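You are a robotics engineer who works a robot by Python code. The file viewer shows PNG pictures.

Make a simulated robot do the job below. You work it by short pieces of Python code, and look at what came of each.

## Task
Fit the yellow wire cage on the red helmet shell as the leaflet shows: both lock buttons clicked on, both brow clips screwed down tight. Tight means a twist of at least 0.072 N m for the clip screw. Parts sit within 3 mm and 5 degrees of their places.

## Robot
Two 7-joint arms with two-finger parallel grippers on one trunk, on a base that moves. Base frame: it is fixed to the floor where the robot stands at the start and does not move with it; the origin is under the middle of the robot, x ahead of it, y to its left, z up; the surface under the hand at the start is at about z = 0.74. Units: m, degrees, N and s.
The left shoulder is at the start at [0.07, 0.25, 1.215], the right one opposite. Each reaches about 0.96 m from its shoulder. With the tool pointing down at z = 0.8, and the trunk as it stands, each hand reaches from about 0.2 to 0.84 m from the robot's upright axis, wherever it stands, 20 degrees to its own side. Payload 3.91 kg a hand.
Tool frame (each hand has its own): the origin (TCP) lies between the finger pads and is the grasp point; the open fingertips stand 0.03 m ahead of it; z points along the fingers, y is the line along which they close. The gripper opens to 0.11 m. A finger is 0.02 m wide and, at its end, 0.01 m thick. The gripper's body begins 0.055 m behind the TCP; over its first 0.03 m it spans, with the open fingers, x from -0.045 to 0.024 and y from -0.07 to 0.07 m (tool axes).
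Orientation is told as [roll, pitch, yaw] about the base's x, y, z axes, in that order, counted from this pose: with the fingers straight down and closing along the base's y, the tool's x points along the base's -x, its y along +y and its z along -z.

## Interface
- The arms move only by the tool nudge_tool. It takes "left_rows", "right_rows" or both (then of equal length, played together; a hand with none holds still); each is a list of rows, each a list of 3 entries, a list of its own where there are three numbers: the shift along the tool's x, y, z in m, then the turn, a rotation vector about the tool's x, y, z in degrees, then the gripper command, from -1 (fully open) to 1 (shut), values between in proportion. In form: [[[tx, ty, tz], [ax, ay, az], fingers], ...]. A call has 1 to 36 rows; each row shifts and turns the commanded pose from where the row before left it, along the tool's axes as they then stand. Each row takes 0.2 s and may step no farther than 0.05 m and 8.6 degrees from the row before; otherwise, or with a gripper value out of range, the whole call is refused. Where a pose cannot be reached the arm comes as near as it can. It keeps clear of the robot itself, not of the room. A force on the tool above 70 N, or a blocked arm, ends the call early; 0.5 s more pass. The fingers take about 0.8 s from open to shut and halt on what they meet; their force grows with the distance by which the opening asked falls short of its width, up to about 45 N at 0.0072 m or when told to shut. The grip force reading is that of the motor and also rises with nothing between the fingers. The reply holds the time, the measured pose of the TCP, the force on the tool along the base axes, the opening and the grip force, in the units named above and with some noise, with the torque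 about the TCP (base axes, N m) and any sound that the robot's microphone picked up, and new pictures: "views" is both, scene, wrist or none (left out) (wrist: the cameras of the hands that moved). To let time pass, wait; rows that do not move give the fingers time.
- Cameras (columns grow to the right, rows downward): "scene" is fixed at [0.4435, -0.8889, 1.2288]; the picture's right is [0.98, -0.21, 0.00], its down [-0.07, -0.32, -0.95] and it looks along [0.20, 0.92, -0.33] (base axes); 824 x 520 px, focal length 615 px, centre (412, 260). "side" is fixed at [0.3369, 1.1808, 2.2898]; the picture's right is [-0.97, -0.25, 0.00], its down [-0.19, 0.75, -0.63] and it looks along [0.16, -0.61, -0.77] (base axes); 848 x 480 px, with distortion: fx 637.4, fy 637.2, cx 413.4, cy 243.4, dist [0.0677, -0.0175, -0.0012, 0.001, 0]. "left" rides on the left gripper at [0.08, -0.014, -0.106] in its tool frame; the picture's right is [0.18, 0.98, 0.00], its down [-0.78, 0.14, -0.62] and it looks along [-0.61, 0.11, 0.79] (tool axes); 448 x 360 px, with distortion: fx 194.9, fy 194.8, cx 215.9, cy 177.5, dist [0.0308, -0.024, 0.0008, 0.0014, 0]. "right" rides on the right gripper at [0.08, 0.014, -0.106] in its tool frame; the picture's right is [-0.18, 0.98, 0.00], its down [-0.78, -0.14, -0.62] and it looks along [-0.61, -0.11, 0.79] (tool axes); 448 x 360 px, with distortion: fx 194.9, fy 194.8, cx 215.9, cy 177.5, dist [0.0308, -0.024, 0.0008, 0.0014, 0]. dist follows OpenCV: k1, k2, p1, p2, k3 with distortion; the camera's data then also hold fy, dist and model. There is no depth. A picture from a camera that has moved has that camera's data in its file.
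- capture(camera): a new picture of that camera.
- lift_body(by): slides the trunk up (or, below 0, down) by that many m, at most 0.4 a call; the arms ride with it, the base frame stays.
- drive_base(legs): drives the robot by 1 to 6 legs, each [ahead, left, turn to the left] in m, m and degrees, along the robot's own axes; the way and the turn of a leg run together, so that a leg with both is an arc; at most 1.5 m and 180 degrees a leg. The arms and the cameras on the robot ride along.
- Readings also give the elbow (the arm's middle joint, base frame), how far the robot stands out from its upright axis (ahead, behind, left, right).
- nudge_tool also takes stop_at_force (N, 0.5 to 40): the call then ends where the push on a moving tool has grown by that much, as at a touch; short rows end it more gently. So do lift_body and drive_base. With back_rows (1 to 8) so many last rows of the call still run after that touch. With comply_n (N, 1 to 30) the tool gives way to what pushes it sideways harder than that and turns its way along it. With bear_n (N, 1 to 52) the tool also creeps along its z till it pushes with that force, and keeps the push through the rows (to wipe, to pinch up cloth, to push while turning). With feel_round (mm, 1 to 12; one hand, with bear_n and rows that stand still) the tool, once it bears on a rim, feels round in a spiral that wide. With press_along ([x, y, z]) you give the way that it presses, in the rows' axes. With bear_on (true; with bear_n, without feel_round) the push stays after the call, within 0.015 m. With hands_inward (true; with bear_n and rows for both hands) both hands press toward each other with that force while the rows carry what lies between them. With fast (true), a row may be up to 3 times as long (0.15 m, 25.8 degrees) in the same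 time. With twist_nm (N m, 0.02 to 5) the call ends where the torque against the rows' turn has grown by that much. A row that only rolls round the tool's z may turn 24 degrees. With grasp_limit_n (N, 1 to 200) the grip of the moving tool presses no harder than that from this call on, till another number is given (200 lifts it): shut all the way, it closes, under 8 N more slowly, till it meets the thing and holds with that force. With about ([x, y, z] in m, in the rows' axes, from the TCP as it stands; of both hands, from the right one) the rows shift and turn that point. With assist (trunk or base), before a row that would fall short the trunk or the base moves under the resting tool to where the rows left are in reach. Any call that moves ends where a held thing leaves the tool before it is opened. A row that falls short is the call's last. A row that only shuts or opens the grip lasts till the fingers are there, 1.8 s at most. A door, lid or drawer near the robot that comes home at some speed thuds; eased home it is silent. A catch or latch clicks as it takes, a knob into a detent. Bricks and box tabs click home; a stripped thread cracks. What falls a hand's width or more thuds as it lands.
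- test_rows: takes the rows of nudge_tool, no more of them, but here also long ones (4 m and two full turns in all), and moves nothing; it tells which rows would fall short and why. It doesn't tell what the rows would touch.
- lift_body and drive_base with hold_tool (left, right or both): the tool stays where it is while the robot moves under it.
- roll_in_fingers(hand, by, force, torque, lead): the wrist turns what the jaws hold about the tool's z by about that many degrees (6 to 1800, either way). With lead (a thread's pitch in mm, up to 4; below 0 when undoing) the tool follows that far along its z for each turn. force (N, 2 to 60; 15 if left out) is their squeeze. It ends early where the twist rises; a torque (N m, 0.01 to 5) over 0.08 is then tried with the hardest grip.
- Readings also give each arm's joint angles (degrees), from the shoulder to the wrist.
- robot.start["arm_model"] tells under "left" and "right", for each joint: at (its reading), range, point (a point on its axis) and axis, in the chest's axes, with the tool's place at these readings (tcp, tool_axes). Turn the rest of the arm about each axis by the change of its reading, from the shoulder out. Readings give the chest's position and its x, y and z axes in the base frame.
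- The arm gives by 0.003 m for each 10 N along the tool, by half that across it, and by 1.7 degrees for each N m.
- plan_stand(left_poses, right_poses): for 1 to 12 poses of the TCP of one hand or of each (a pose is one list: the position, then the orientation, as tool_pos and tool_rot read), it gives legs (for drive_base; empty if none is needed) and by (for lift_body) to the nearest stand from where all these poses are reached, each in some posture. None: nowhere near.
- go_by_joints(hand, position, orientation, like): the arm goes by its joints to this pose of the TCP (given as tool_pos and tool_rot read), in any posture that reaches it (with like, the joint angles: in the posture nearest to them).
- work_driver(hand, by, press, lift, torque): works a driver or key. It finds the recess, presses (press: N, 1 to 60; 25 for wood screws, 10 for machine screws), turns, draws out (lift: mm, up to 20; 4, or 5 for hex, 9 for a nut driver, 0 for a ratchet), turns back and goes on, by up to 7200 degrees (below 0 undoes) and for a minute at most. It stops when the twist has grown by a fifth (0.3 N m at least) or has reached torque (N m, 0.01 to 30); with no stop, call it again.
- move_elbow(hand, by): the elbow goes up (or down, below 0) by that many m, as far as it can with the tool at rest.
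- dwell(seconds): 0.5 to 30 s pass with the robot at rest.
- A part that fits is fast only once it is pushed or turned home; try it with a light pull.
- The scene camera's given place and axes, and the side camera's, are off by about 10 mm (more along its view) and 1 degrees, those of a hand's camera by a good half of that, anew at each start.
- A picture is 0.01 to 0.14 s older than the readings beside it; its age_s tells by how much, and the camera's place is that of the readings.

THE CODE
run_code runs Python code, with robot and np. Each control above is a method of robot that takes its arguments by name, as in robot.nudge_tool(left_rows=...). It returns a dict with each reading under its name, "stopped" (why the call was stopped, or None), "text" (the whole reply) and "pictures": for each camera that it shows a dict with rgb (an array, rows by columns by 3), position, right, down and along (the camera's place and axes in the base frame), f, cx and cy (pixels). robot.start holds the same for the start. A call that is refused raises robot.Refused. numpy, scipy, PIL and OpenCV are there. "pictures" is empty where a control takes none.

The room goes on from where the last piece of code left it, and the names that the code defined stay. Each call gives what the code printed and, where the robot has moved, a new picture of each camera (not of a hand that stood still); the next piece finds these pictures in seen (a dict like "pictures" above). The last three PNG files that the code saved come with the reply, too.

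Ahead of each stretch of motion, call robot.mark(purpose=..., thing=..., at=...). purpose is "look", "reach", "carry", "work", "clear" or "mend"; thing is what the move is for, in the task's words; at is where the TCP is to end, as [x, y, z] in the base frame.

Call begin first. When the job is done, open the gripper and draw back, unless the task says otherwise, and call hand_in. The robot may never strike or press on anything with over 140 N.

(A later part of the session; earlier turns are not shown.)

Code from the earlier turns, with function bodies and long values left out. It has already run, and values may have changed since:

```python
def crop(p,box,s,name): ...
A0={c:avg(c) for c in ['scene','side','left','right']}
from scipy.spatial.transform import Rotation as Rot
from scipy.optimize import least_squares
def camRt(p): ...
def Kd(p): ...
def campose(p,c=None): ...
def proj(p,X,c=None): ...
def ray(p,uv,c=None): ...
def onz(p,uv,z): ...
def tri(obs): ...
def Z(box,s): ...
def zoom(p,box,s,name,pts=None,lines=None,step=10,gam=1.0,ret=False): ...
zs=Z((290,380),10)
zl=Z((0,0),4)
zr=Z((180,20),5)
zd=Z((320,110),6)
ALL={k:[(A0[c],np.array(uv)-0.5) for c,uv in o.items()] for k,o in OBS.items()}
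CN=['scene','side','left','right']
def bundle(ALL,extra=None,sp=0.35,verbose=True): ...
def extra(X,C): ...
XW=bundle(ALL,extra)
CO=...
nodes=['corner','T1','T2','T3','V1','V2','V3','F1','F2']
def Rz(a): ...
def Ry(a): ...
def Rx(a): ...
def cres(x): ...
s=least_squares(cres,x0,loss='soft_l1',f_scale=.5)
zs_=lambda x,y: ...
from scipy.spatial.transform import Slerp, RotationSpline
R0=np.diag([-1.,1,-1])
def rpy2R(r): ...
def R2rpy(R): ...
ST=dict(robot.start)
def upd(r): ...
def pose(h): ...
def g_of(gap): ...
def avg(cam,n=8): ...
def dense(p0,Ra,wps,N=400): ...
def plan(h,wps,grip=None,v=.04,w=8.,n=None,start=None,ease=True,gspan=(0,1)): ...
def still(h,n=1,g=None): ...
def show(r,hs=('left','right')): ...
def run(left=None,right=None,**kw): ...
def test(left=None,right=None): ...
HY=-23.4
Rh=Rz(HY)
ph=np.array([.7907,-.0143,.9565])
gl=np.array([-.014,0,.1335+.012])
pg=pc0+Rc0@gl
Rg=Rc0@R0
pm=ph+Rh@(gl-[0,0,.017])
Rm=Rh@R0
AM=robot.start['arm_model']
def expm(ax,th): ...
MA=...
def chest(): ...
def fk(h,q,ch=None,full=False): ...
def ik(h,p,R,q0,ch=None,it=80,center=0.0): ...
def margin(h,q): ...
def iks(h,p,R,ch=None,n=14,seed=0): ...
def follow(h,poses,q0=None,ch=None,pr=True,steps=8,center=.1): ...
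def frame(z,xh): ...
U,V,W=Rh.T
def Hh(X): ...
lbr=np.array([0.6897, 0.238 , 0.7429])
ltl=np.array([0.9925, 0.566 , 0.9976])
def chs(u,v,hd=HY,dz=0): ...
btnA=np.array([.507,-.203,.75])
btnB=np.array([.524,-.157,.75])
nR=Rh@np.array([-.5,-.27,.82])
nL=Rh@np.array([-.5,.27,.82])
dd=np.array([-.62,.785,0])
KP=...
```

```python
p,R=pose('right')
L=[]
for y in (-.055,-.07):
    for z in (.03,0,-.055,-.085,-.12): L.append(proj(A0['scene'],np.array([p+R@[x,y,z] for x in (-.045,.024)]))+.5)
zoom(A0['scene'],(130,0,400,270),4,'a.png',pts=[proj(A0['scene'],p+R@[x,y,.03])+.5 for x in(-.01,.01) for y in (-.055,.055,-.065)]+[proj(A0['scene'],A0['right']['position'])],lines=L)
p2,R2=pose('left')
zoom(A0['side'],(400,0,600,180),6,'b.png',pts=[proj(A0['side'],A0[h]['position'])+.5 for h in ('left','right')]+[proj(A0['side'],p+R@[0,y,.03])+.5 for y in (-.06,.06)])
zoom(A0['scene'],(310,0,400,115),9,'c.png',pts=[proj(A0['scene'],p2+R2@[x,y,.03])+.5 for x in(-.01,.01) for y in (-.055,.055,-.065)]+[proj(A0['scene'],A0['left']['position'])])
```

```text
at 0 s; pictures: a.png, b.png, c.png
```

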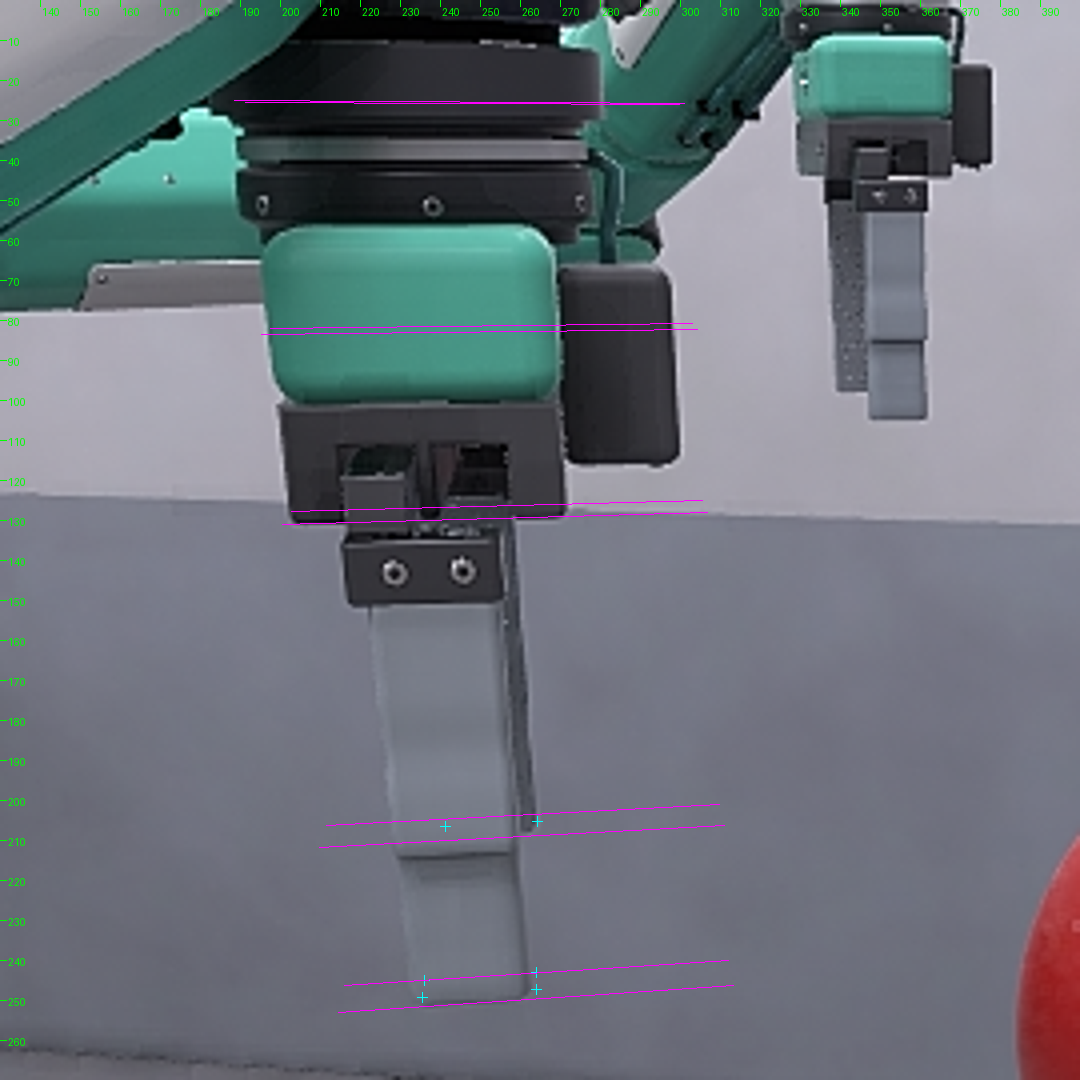

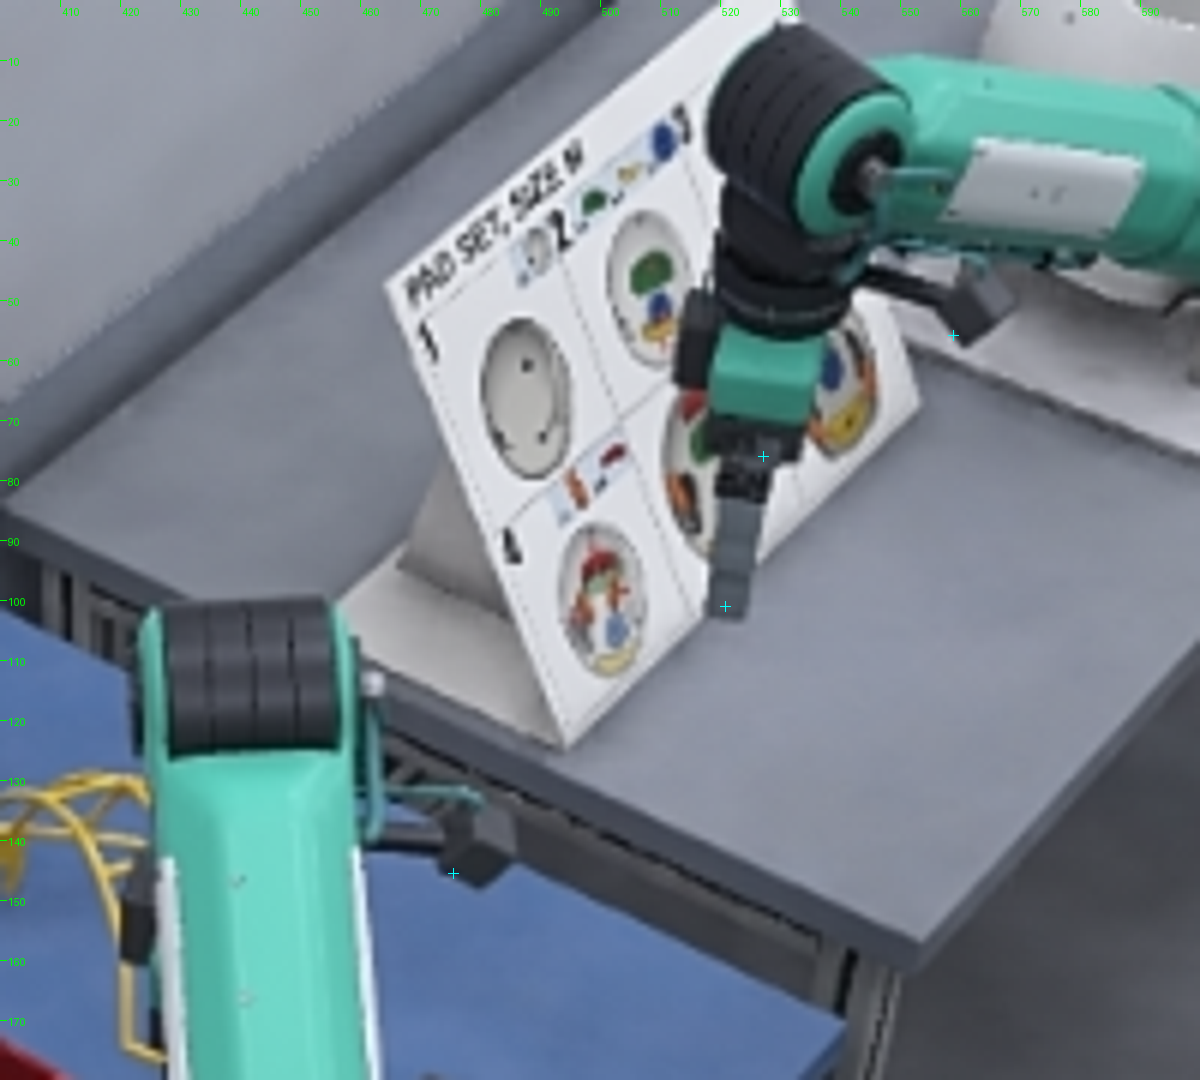

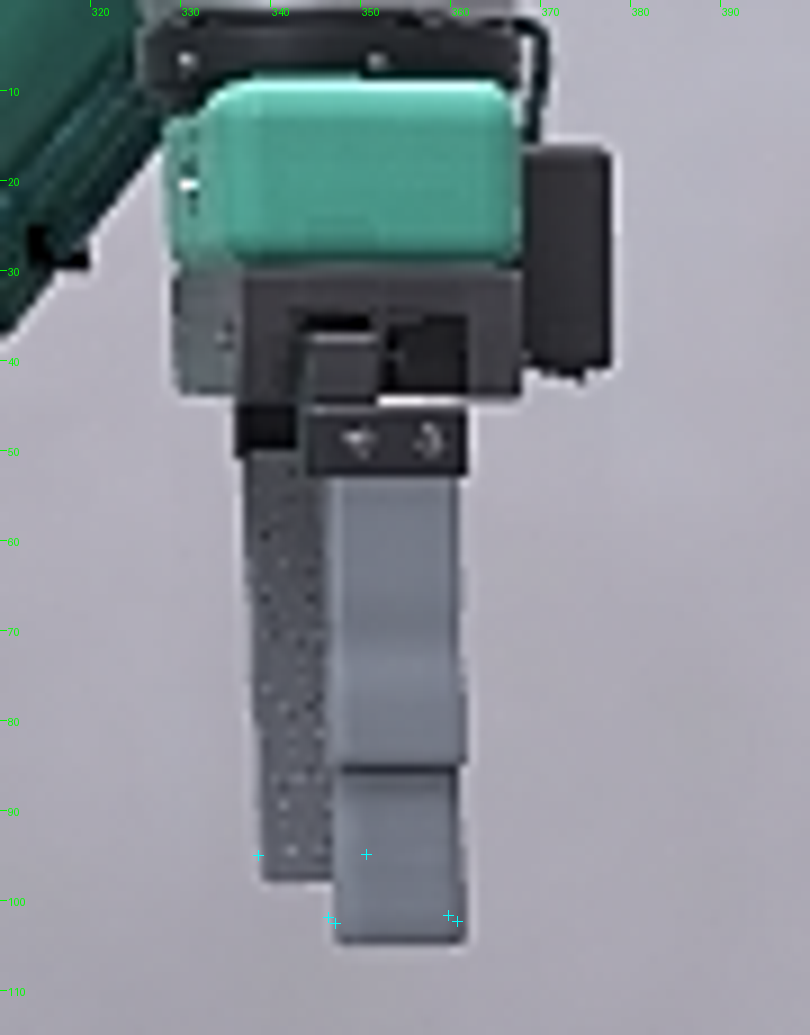

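```python
KN=[]  # (picture, world point, uv)
za=Z((130,0),4); zc=Z((310,0),9)
KN.append((A0['scene'],p+R@[0,-.065,.03],np.array(za(472,1001))-.5))
KN.append((A0['scene'],p+R@[-.01,.055,.03],np.array(za(534,830))-.5))
KN.append((A0['scene'],p2+R2@[0,-.065,.03],np.array(zc(401,943))-.5))
KN.append((A0['scene'],p2+R2@[.01,.055,.03],np.array(zc(261,881))-.5))
KN.append((A0['side'],p+R@[0,.065,.03],np.array(Z((400,0),6)(726,618))-.5))
def extra2(X,C):
    return extra(X,C)+[v for pic,Xw,uv in KN for v in (proj(pic,Xw,C[pic['name']])-uv)/.7]
for k in ['cornerL','T1L','T2L','V3L','V2L','V2R','F1R','F2R','T3R']:
    ALL['cage0_'+k]=[(A0[c],np.array(uv)-.5) for c,uv in CO[k].items()]
ALL['btnA_top']=[(A0['scene'],np.array(zs(558,357))-.5),(A0['left'],np.array(zl(303,42))-.5),(A0['right'],np.array(zr(637,398))-.5),(A0['side'],np.array(zd(921,579))-.5)]
ALL['btnB_top']=[(A0['scene'],np.array(zs(560,182))-.5),(A0['left'],np.array(zl(390,69))-.5),(A0['right'],np.array(zr(731,392))-.5)]
XW=bundle(ALL,extra2)
print([ (proj(pic,Xw)-uv).round(1) for pic,Xw,uv in KN])
s=least_squares(cres,s.x,loss='soft_l1',f_scale=.5); print(s.x[:2],np.abs(s.fun).max(),s.fun.std())
Mc=dict(zip(nodes,s.x[2:].reshape(-1,3))); cyaw,cv0=s.x[:2]
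o=(Mc['F1']+Mc['F2'])/2; d=Mc['F2']-Mc['F1']; tilt=np.degrees(np.arctan2(d[2],d[0])); print('tilt',tilt)
Rc0=Rz(cyaw)@Ry(-tilt); pc0=Rz(cyaw)@np.array([o[0],cv0,o[2]])
CM={n:Ry(-tilt).T@(Mc[n]-[o[0],0,o[2]]) for n in nodes}
for n in nodes: print(n,Mc[n],CM[n])
```

```text
scene [-0.98  0.31 -0.11] [ 4.8 -1.7 -8.2]
side [-0.67 -0.64  0.05] [ 6.2 -3.2 -0.4]
left [-0.01  0.08  0.26] [0.6 1.2 2.9]
right [ 0.15 -0.04  0.16] [ 0.6  3.6 -3.7]
tray_far_right [ 0.6216 -0.1487  0.7441] [1.5 2.  1.7] [-0.3  0.1 -0.   0.5 -0.1  0. ]
tray_far_left [ 0.5038 -0.0986  0.7441] [1.4 2.  1.7] [ 0.2  0.1  0.  -0.1  0.1 -0.1]
tray_near_left [ 0.4264 -0.2816  0.744 ] [1.3 2.  1.7] [ 0.  -0.2 -0.3 -0.2 -0.2 -0.2]
tray_near_right [ 0.5448 -0.3311  0.7441] [1.4 1.9 1.7] [-0.6  0.  -0.5  0.6  0.3  0.7  0.1  0.1]
plate_nl [ 0.5546 -0.0587  0.7473] [1.4 2.  1.8] [ 0.  -0.  -0.1 -0.   0.1 -0. ]
plate_fl [0.6594 0.1886 0.7474] [1.8 2.7 1.8] [-0.1 -0.1 -0.1  0.2]
pscrew_nl [ 0.575  -0.0502  0.7507] [1.4 2.  1.8] [ 0.1  0.   0.1 -0.1 -0.   0.1]
pscrew_fl [0.667  0.1669 0.7507] [1.7 2.6 1.9] [ 0.  -0.   0.  -0.1 -0.1 -0.1]
clipA_hole [ 0.5594 -0.2245  0.7571] [1.3 1.9 1.7] [ 0.2 -0.2  0.  -0.1 -0.2 -0.2]
clipB_hole [ 0.5845 -0.1649  0.7571] [1.4 1.9 1.7] [ 0.  -0.   0.1  0.  -0.2 -0.1]
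screwA [ 0.4661 -0.2622  0.7606] [1.3 2.  1.6] [-0.1  0.6  0.9  0.7  0.5  0.2]
screwB [ 0.5312 -0.2884  0.7604] [1.3 1.9 1.6] [-0.   0.   1.1  0.9 -0.3 -0.3  0.  -0.1]
pinA [ 0.4942 -0.1969  0.7534] [1.3 1.9 1.7] [-0.  -0.1 -0.1  0.1 -0.1 -0.3 -0.6  0.2]
postR [0.6567 0.0075 1.0118] [1.1 2.  1.1] [ 0.   0.1  0.2  0.   0.2 -0.4]
postL [0.6829 0.0676 1.0114] [1.2 2.1 1.2] [ 0.3  0.   0.3 -0.1  0.3 -0.4]
studR_tip [ 0.744  -0.1223  0.9589] [1.4 1.9 1.3] [-0.1  0.1 -0.3  0.2 -0.2  0.5]
studL_tip [0.838  0.095  0.9593] [2.1 2.5 2. ] [-0.1  0.1  0.1  0.2]
cage0_cornerL [ 0.6085 -0.3509  0.741 ] [1.5 2.  1.8] [ 0.1 -0.1  0.2 -0.1 -0.5 -0.1]
cage0_T1L [ 0.643  -0.2941  0.7757] [1.5 1.9 1.7] [ 0.3 -0.3  0.2 -0.4 -0.4 -0.6]
cage0_T2L [ 0.6656 -0.2614  0.7885] [1.5 1.9 1.7] [ 0.  -0.2  0.2 -0.2 -0.5 -0. ]
cage0_V3L [ 0.7271 -0.3057  0.8762] [1.5 1.9 1.5] [ 0.1  0.1  0.4  0.2 -0.1 -0.2]
cage0_V2L [ 0.6931 -0.3357  0.8688] [1.5 2.1 1.6] [ 0.1 -0.1 -0.1 -0.4]
cage0_V2R [ 0.7395 -0.3861  0.8693] [1.7 2.1 1.7] [-0.  0.  0.  0.]
cage0_F1R [ 0.8148 -0.4201  0.7373] [2.2 2.1 2.2] [ 0.1 -0.1  0.2 -0.7 -0.  -0.2]
cage0_F2R [ 0.8317 -0.4046  0.7459] [2.2 2.1 2.2] [ 0.1 -0.1  0.1 -0.4  0.  -0. ]
cage0_T3R [ 0.8284 -0.3909  0.8089] [2.1 2.1 1.9] [-0.2  0.2 -0.3  0.9 -0.3  0.1]
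btnA_top [ 0.5113 -0.1967  0.7596] [1.3 1.9 1.7] [-0.1  0.2 -0.3  0.4  0.4 -0.1  0.2  0. ]
btnB_top [ 0.5163 -0.1549  0.7597] [1.4 1.9 1.7] [-0.2  0.2 -0.3  0.6  0.3 -0.1]
[array([0.2, 0.2]), array([-0.1, -0.1]), array([-0.2, -0. ]), array([ 0.2, -0.6]), array([-0. , -0.1])]
[42.2805 -0.75  ] 2.4502961529892957 0.4484686288911881
tilt 22.02868961052656
corner [0.2142 0.0809 0.7409] [-0.1096  0.0809  0.0436]
T1 [0.2785 0.1004 0.7763] [-0.0367  0.1004  0.0523]
T2 [0.3167 0.1086 0.7892] [0.0035 0.1086 0.0499]
T3 [0.35   0.0965 0.8089] [0.0417 0.0965 0.0557]
V1 [0.2525 0.0341 0.8492] [-0.0335  0.0341  0.1296]
V2 [0.2857 0.034  0.8701] [0.0051 0.034  0.1365]
V3 [0.3324 0.0347 0.8765] [0.0509 0.0347 0.125 ]
F1 [0.3209 0.1087 0.737 ] [-0.0122  0.1087 -0.    ]
F2 [0.3434 0.1089 0.7461] [0.0122 0.1089 0.    ]
at 0 s; pictures: none, as the robot has not moved
```

```python
ph=(XW['studR_tip']+XW['studL_tip'])/2; d=XW['studL_tip']-XW['studR_tip']; HY=np.degrees(np.arctan2(-d[0],d[1])); Rh=Rz(HY); U,V,W=Rh.T; print(ph,HY)
ZT=.744
pg=pc0+Rc0@gl; Rg=Rc0@R0@Rz(180); pre=pg-Rg[:,2]*.06
TH=55.
def tiltgrasp(c,az):
    b=Rz(az)@U; z=b*np.sin(np.radians(TH))-W*np.cos(np.radians(TH)); R=frame(z,W)
    corner=np.array([c[0],c[1],ZT+.0025])+b*.001
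    return corner+R[:,0]*.01-z*.03,R
pb,Rb=tiltgrasp(XW['btnA_top'],-20); preb=pb+W*.035-Rz(-20)@U*.02
print(pb,R2rpy(Rb))
pl,Rl=pose('left'); pr_,Rr=pose('right')
for sg in (1,-1):
    Rmid=Rz(sg*80)@Rl
    Rmid2=frame(-W+.5*(Rz(-20)@U),Rz(sg*140)@Rl[:,0])
    wl=[(np.array([.51,-.02,1.08]),Rmid),(np.array([.47,-.13,.92]),Rmid2),(preb,Rb)]
    print(sg); follow('left',wl+[(pb,Rb)])
    rows=plan('left',wl,g_of(.04)); print(len(rows)); test(left=rows)
wr=[(np.array([.55,-.40,1.06]),Rz(-70)@Rr),(pre-Rg[:,2]*.05,Rg),(pre,Rg)]
follow('right',wr+[(pg,Rg)])
rows=plan('right',wr,g_of(.098)); print(len(rows)); test(right=rows)
```

```text
[ 0.791  -0.0136  0.9591] -23.395540958098834
[ 0.4984 -0.1845  0.7719] [  0.      55.     136.6045]
1
   [ 0.51 -0.02  1.08] [ 0.  0. 80.] [ 106.   16. -101.  102.  -76.   81.  -17.] worst 0.0001 margin 34 elbow [0.45 0.34 1.32]
   [ 0.47 -0.13  0.92] [  2.  27. 141.] [  84.    8. -104.  109. -125.   66.   70.] worst 0.0 margin 31 elbow [0.47 0.29 1.17]
   [ 0.484 -0.171  0.807] [  0.  55. 137.] [  94.  -14. -139.   99. -164.   52.  124.] worst 0.0553 margin 0 elbow [0.46 0.14 1.23]
   [ 0.498 -0.184  0.772] [  0.  55. 137.] [ 100.  -23. -147.   92. -164.   47.  151.] worst 0.1504 margin 0 elbow [0.43 0.08 1.26]
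24
left hand would fall short: row 23, 24 (row 23: joint 5 at its end (1 is at the shoulder); short by 0.018 m and 4.0 degrees; another posture of the arm reaches the last pose; with assist the robot looks for a place from which the rows are in reach)
-1
   [ 0.51 -0.02  1.08] [  0.   0. -80.] [  96.   18.  -89.  103.  -84.   92. -172.] worst 0.0228 margin 0 elbow [0.46 0.35 1.26]
   [ 0.47 -0.13  0.92] [  26.    3. -139.] [ 125.  -20. -142.  109. -123.   19. -166.] worst 0.1254 margin 3 elbow [0.39 0.1  1.42]
   [ 0.484 -0.171  0.807] [  0.  55. 137.] [ 119.  -23. -147.  115. -164.   47. -172.] worst 0.3022 margin 0 elbow [0.4  0.08 1.38]
   [ 0.498 -0.184  0.772] [  0.  55. 137.] [ 115.  -23. -147.  111. -164.   46. -172.] worst 0.3289 margin 0 elbow [0.41 0.08 1.35]
31
left hand would fall short: row 11, 12, 13, 14, 15, 16, 17, 18, 19, 20, 21, 22, 23, 24, 25, 26, 27, 28, 29, 30, 31 (row 11: joint 7 at its end (1 is at the shoulder); short by 0.007 m and 3.0 degrees; another posture of the arm reaches the last pose; with assist the robot looks for a place from which the rows are in reach)
   [ 0.55 -0.4   1.06] [  0.   0. -70.] [ 85.  67. -79. 105. -90.  97. -72.] worst 0.0001 margin 18 elbow [ 0.25 -0.61  1.2 ]
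   [ 0.67  -0.405  0.973] [   0.   22. -138.] [ 77.  62. -82.  87. -89.  66. -19.] worst 0.0 margin 49 elbow [ 0.27 -0.59  1.17]
   [ 0.684 -0.392  0.927] [   0.   22. -138.] [ 72.  58. -81.  83. -91.  62. -19.] worst 0.0 margin 53 elbow [ 0.29 -0.58  1.15]
   [ 0.7   -0.377  0.871] [   0.   22. -138.] [ 68.  53. -80.  78. -94.  58. -21.] worst 0.0 margin 57 elbow [ 0.31 -0.56  1.12]
21
every row is in reach
at 0 s; pictures: scene, side
```

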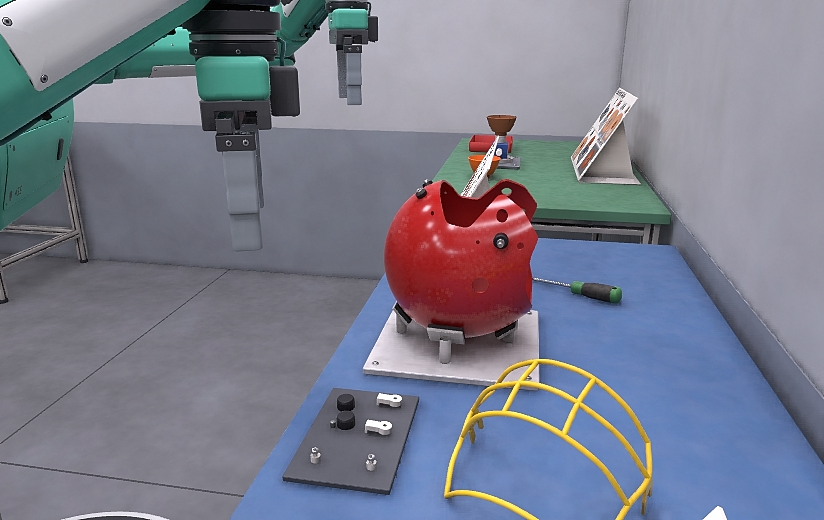

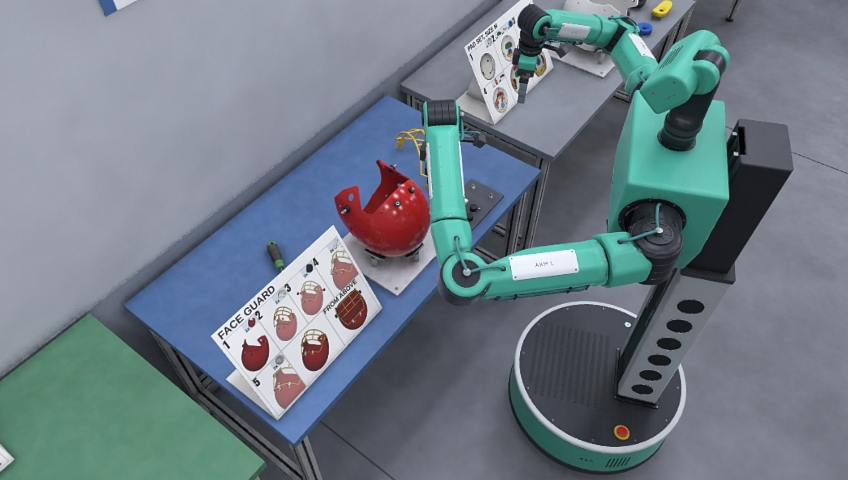

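```python
for az in (-35,-45,-55,-65):
    pb,Rb=tiltgrasp(XW['btnA_top'],az); preb=pb+W*.035-Rz(az)@U*.02
    Rmid=Rz(60)@Rl
    Rmid2=frame(-W+.6*(Rz(az)@U),Rz(130+az*.6)@Rl[:,0])
    wl=[(np.array([.50,0,1.08]),Rmid),(np.array([.47,-.12,.92]),Rmid2),(preb,Rb)]
    print(az); follow('left',wl+[(pb,Rb)])
    rows=plan('left',wl+[(pb,Rb)],g_of(.04)); print(len(rows)); test(left=rows)
```

```text
-35
   [0.5  0.   1.08] [ 0.  0. 60.] [ 106.   19. -100.  105.  -76.   82.  -36.] worst 0.0001 margin 33 elbow [0.44 0.36 1.32]
   [ 0.47 -0.12  0.92] [ -9.  30. 105.] [  79.   14. -100.  111. -127.   59.   34.] worst 0.0 margin 33 elbow [0.46 0.33 1.14]
   [ 0.492 -0.165  0.807] [ -0.  55. 122.] [  39.   14.  -79.   99. -163.   42.   30.] worst 0.0001 margin 1 elbow [0.32 0.33 0.91]
   [ 0.502 -0.182  0.772] [ -0.  55. 122.] [  25.    6.  -63.   91. -161.   42.    7.] worst 0.0001 margin 3 elbow [0.25 0.28 0.86]
21
every row is in reach
-45
   [0.5  0.   1.08] [ 0.  0. 60.] [ 106.   19. -100.  105.  -76.   82.  -36.] worst 0.0001 margin 33 elbow [0.44 0.36 1.32]
   [ 0.47 -0.12  0.92] [ -6.  30. 100.] [  79.   15.  -99.  110. -121.   56.   24.] worst 0.0 margin 34 elbow [0.45 0.34 1.14]
   [ 0.497 -0.162  0.807] [ -0.  55. 112.] [  44.   16.  -81.   96. -147.   35.   15.] worst 0.0001 margin 17 elbow [0.34 0.34 0.94]
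   [ 0.505 -0.18   0.772] [ -0.  55. 112.] [  33.   10.  -70.   89. -144.   37.   -3.] worst 0.0001 margin 20 elbow [0.29 0.3  0.89]
20
every row is in reach
-55
   [0.5  0.   1.08] [ 0.  0. 60.] [ 106.   19. -100.  105.  -76.   82.  -36.] worst 0.0001 margin 33 elbow [0.44 0.36 1.32]
   [ 0.47 -0.12  0.92] [-3. 31. 95.] [  78.   16.  -98.  108. -114.   53.   13.] worst 0.0 margin 36 elbow [0.45 0.34 1.13]
   [ 0.504 -0.16   0.807] [  0.  55. 102.] [  51.   17.  -87.   92. -125.   28.   -3.] worst 0.0 margin 39 elbow [0.37 0.35 0.97]
   [ 0.508 -0.179  0.772] [  0.  55. 102.] [  44.   12.  -81.   85. -123.   30.  -14.] worst 0.0 margin 35 elbow [0.35 0.32 0.93]
20
every row is in reach
-65
   [0.5  0.   1.08] [ 0.  0. 60.] [ 106.   19. -100.  105.  -76.   82.  -36.] worst 0.0001 margin 33 elbow [0.44 0.36 1.32]
   [ 0.47 -0.12  0.92] [-0. 31. 91.] [  78.   17.  -97.  105. -105.   52.    2.] worst 0.0 margin 39 elbow [0.45 0.34 1.13]
   [ 0.51  -0.159  0.807] [-0. 55. 92.] [ 54.  16. -88.  87. -99.  29. -31.] worst 0.0 margin 39 elbow [0.39 0.34 0.99]
   [ 0.511 -0.179  0.772] [-0. 55. 92.] [ 49.  12. -86.  81. -98.  30. -37.] worst 0.0 margin 35 elbow [0.37 0.31 0.96]
19
every row is in reach
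at 0 s; pictures: scene, side
```

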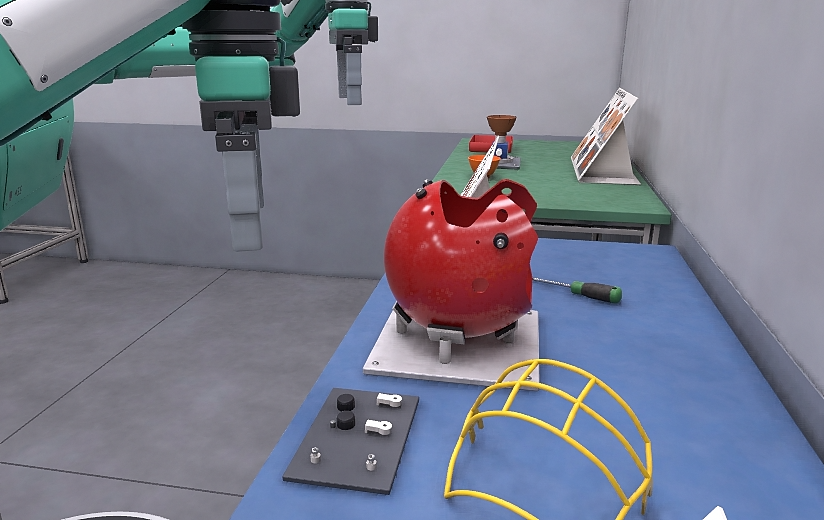

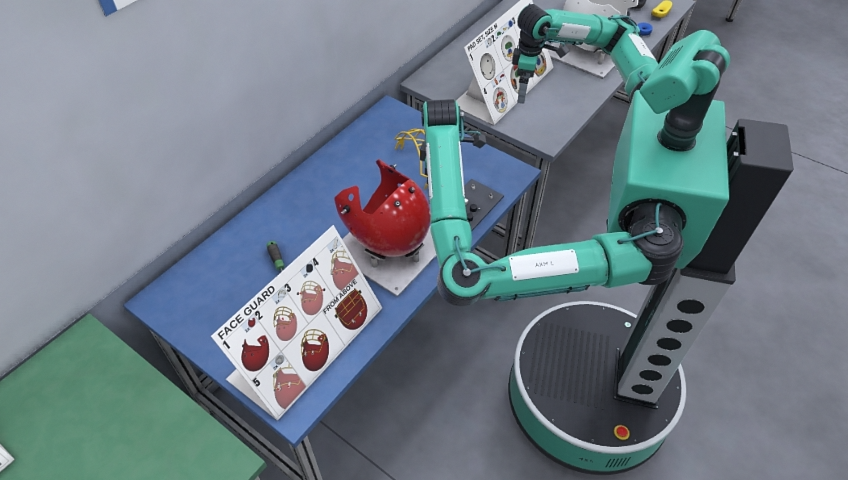

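```python
az=-50
pb,Rb=tiltgrasp(XW['btnA_top'],az); preb=pb+W*.035-Rz(az)@U*.015
wl=[(np.array([.50,0,1.08]),Rz(60)@Rl),(np.array([.475,-.12,.92]),frame(-W+.6*(Rz(az)@U),Rz(130+az*.6)@Rl[:,0])),(preb,Rb)]
n=22
L=plan('left',wl,g_of(.04),n=n); Rr_=plan('right',wr,g_of(.098),n=n)
r=robot.test_rows(left_rows=L,right_rows=Rr_); print(r['text'])
if 'every row' in r['text']:
    robot.mark(purpose='reach',thing='yellow wire cage and left lock button',at=pre.tolist())
    r=run(L,Rr_)
    print(preb,R2rpy(Rb),pre,R2rpy(Rg),ST['chest position'])
    A1={c:avg(c) for c in CN}
    zoom(A1['left'],(0,0,448,260),3,'a.png',step=20)
    zoom(A1['right'],(0,0,448,260),3,'b.png',step=20)
```

```text
every row is in reach
t 5.8 stopped: None
  left [0.5035, -0.1657, 0.8068] [-0.1, 54.9, 106.4] F [0.6, -0.4, -1.0] T [0.02, 0.0, 0.02] gap 0.04 gf 0.0 q [51.0, 16.3, -88.3, 94.3, -138.9, 29.4, 12.7]
  right [0.6823, -0.3936, 0.929] [-0.1, 22.1, -138.0] F [-0.4, -0.3, -0.4] T [0.03, 0.02, 0.02] gap 0.098 gf 0.0 q [53.2, 53.6, -50.3, 84.6, -104.1, 75.3, -20.2]
  | left joints allow a turn about the tool's z of: [230.0, -180.0]
  | right joints allow a turn about the tool's z of: [220.0, -150.0]
[ 0.502  -0.1653  0.8069] [  0.      55.     106.6045] [ 0.6837 -0.392   0.9268] [   0.       22.0287 -137.7195] [0.0052, -0.0019, 1.2154]
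at 6 s; pictures: scene, right, left, side, a.png, b.png
```

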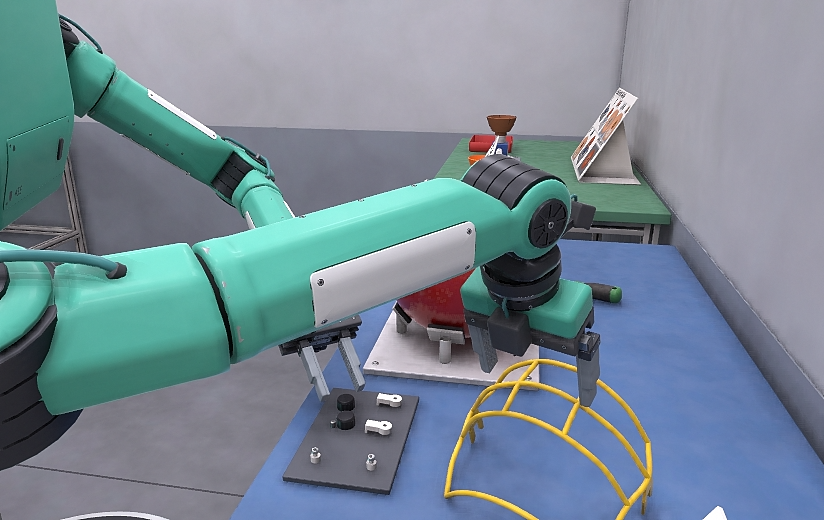

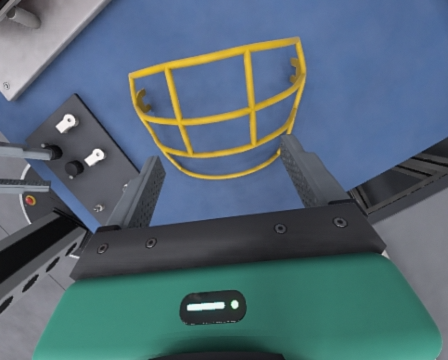

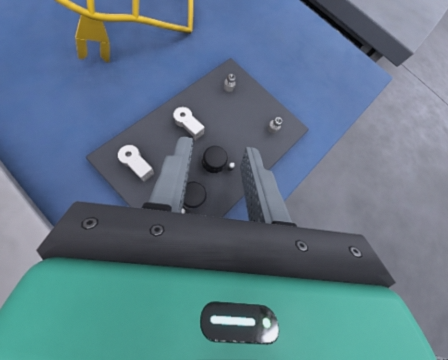

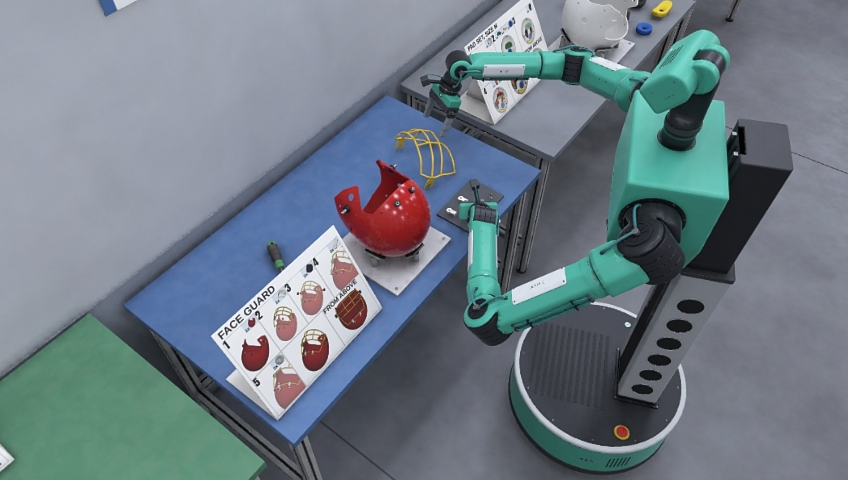

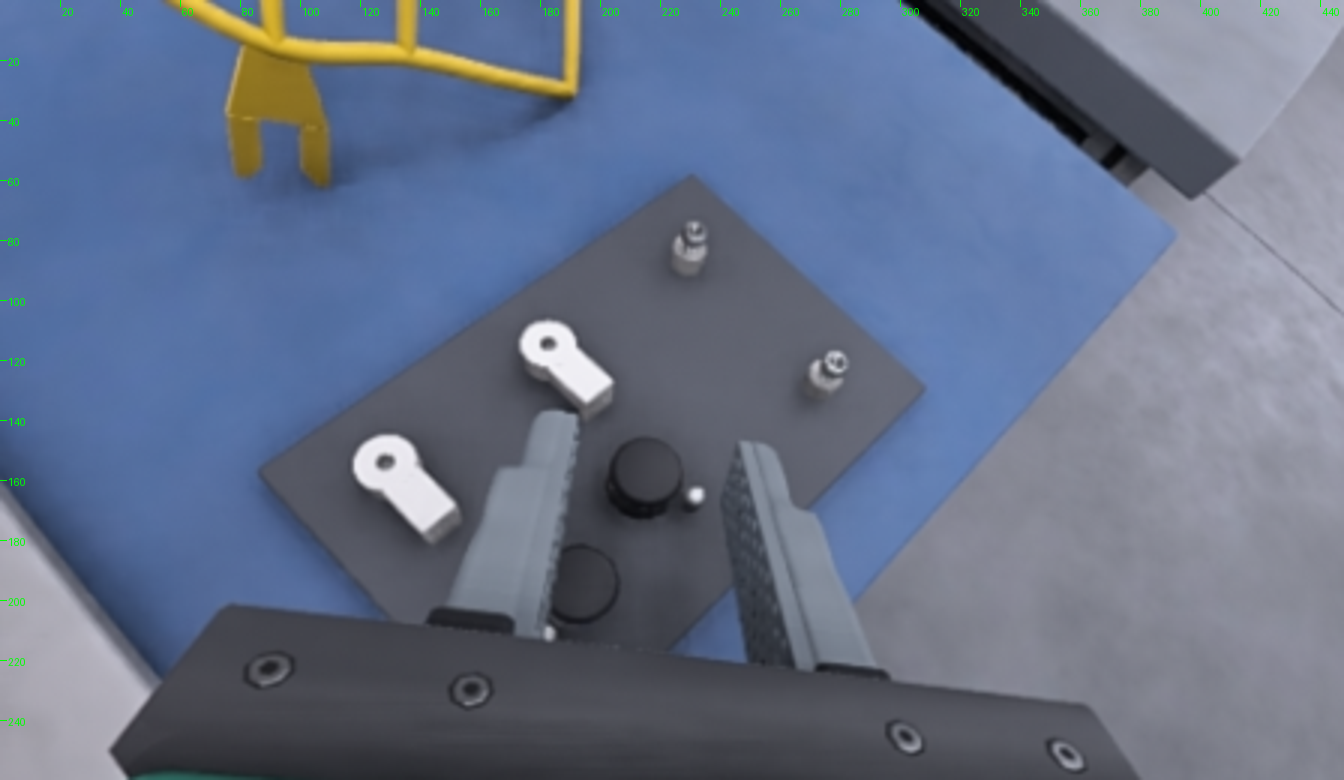

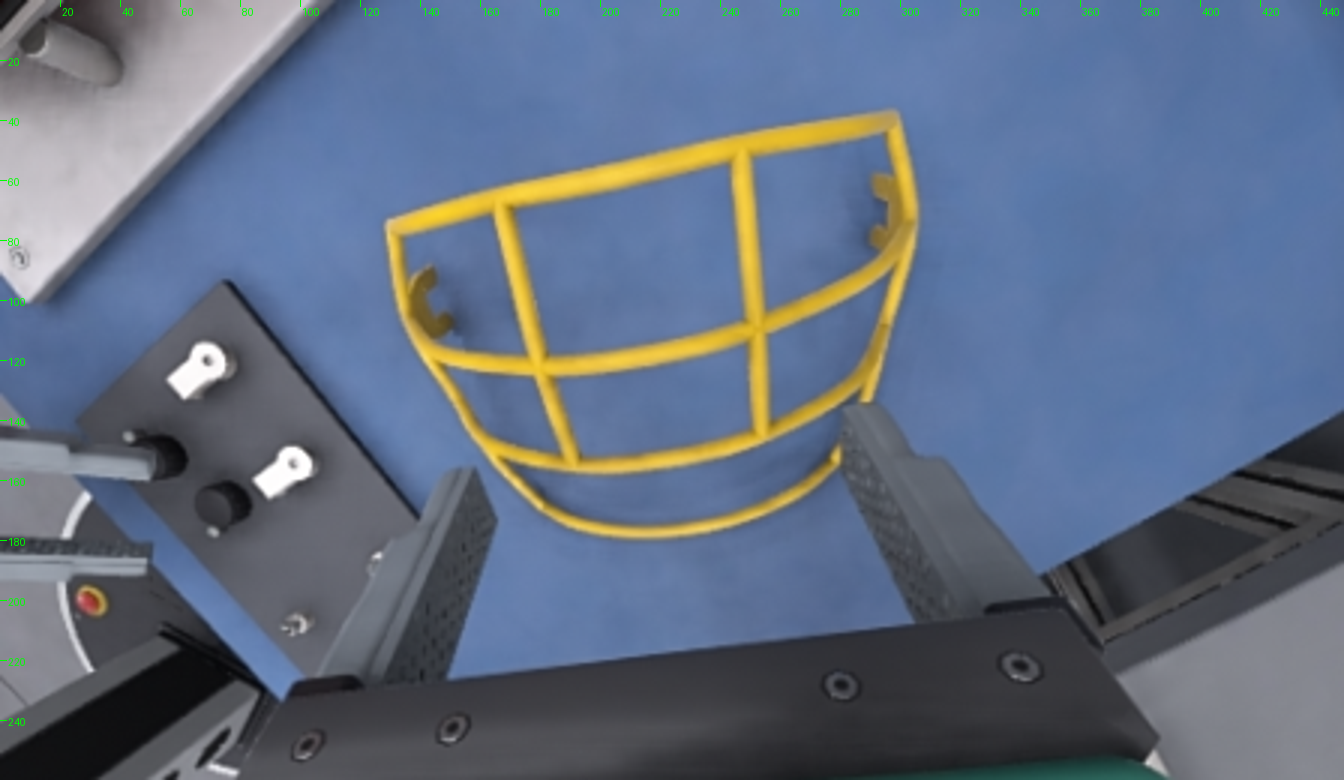

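```python
tray_keys=['tray_far_right','tray_far_left','tray_near_left','tray_near_right','clipA_hole','clipB_hole','screwA','screwB','pinA','btnA_top','btnB_top']
def cage_nodes(pc,Rc): return {n+s_:pc+Rc@(CM[n]*[1,sg,1]) for n in nodes for s_,sg in (('L',1),('R',-1))}
cn=cage_nodes(pc0,Rc0)
pts=[XW[k] for k in tray_keys]+list(cn.values())
zoom(A1['left'],(60,0,320,220),6,'a.png',pts=proj(A1['left'],np.array(pts))+.5)
zoom(A1['right'],(0,25,320,220),5,'b.png',pts=proj(A1['right'],np.array(pts+[XW['pscrew_nl']]))+.5)
zoom(A1['side'],(385,110,515,240),10,'c.png',pts=proj(A1['side'],np.array(pts))+.5)
```

```text
at 6 s; pictures: a.png, b.png, c.png
```

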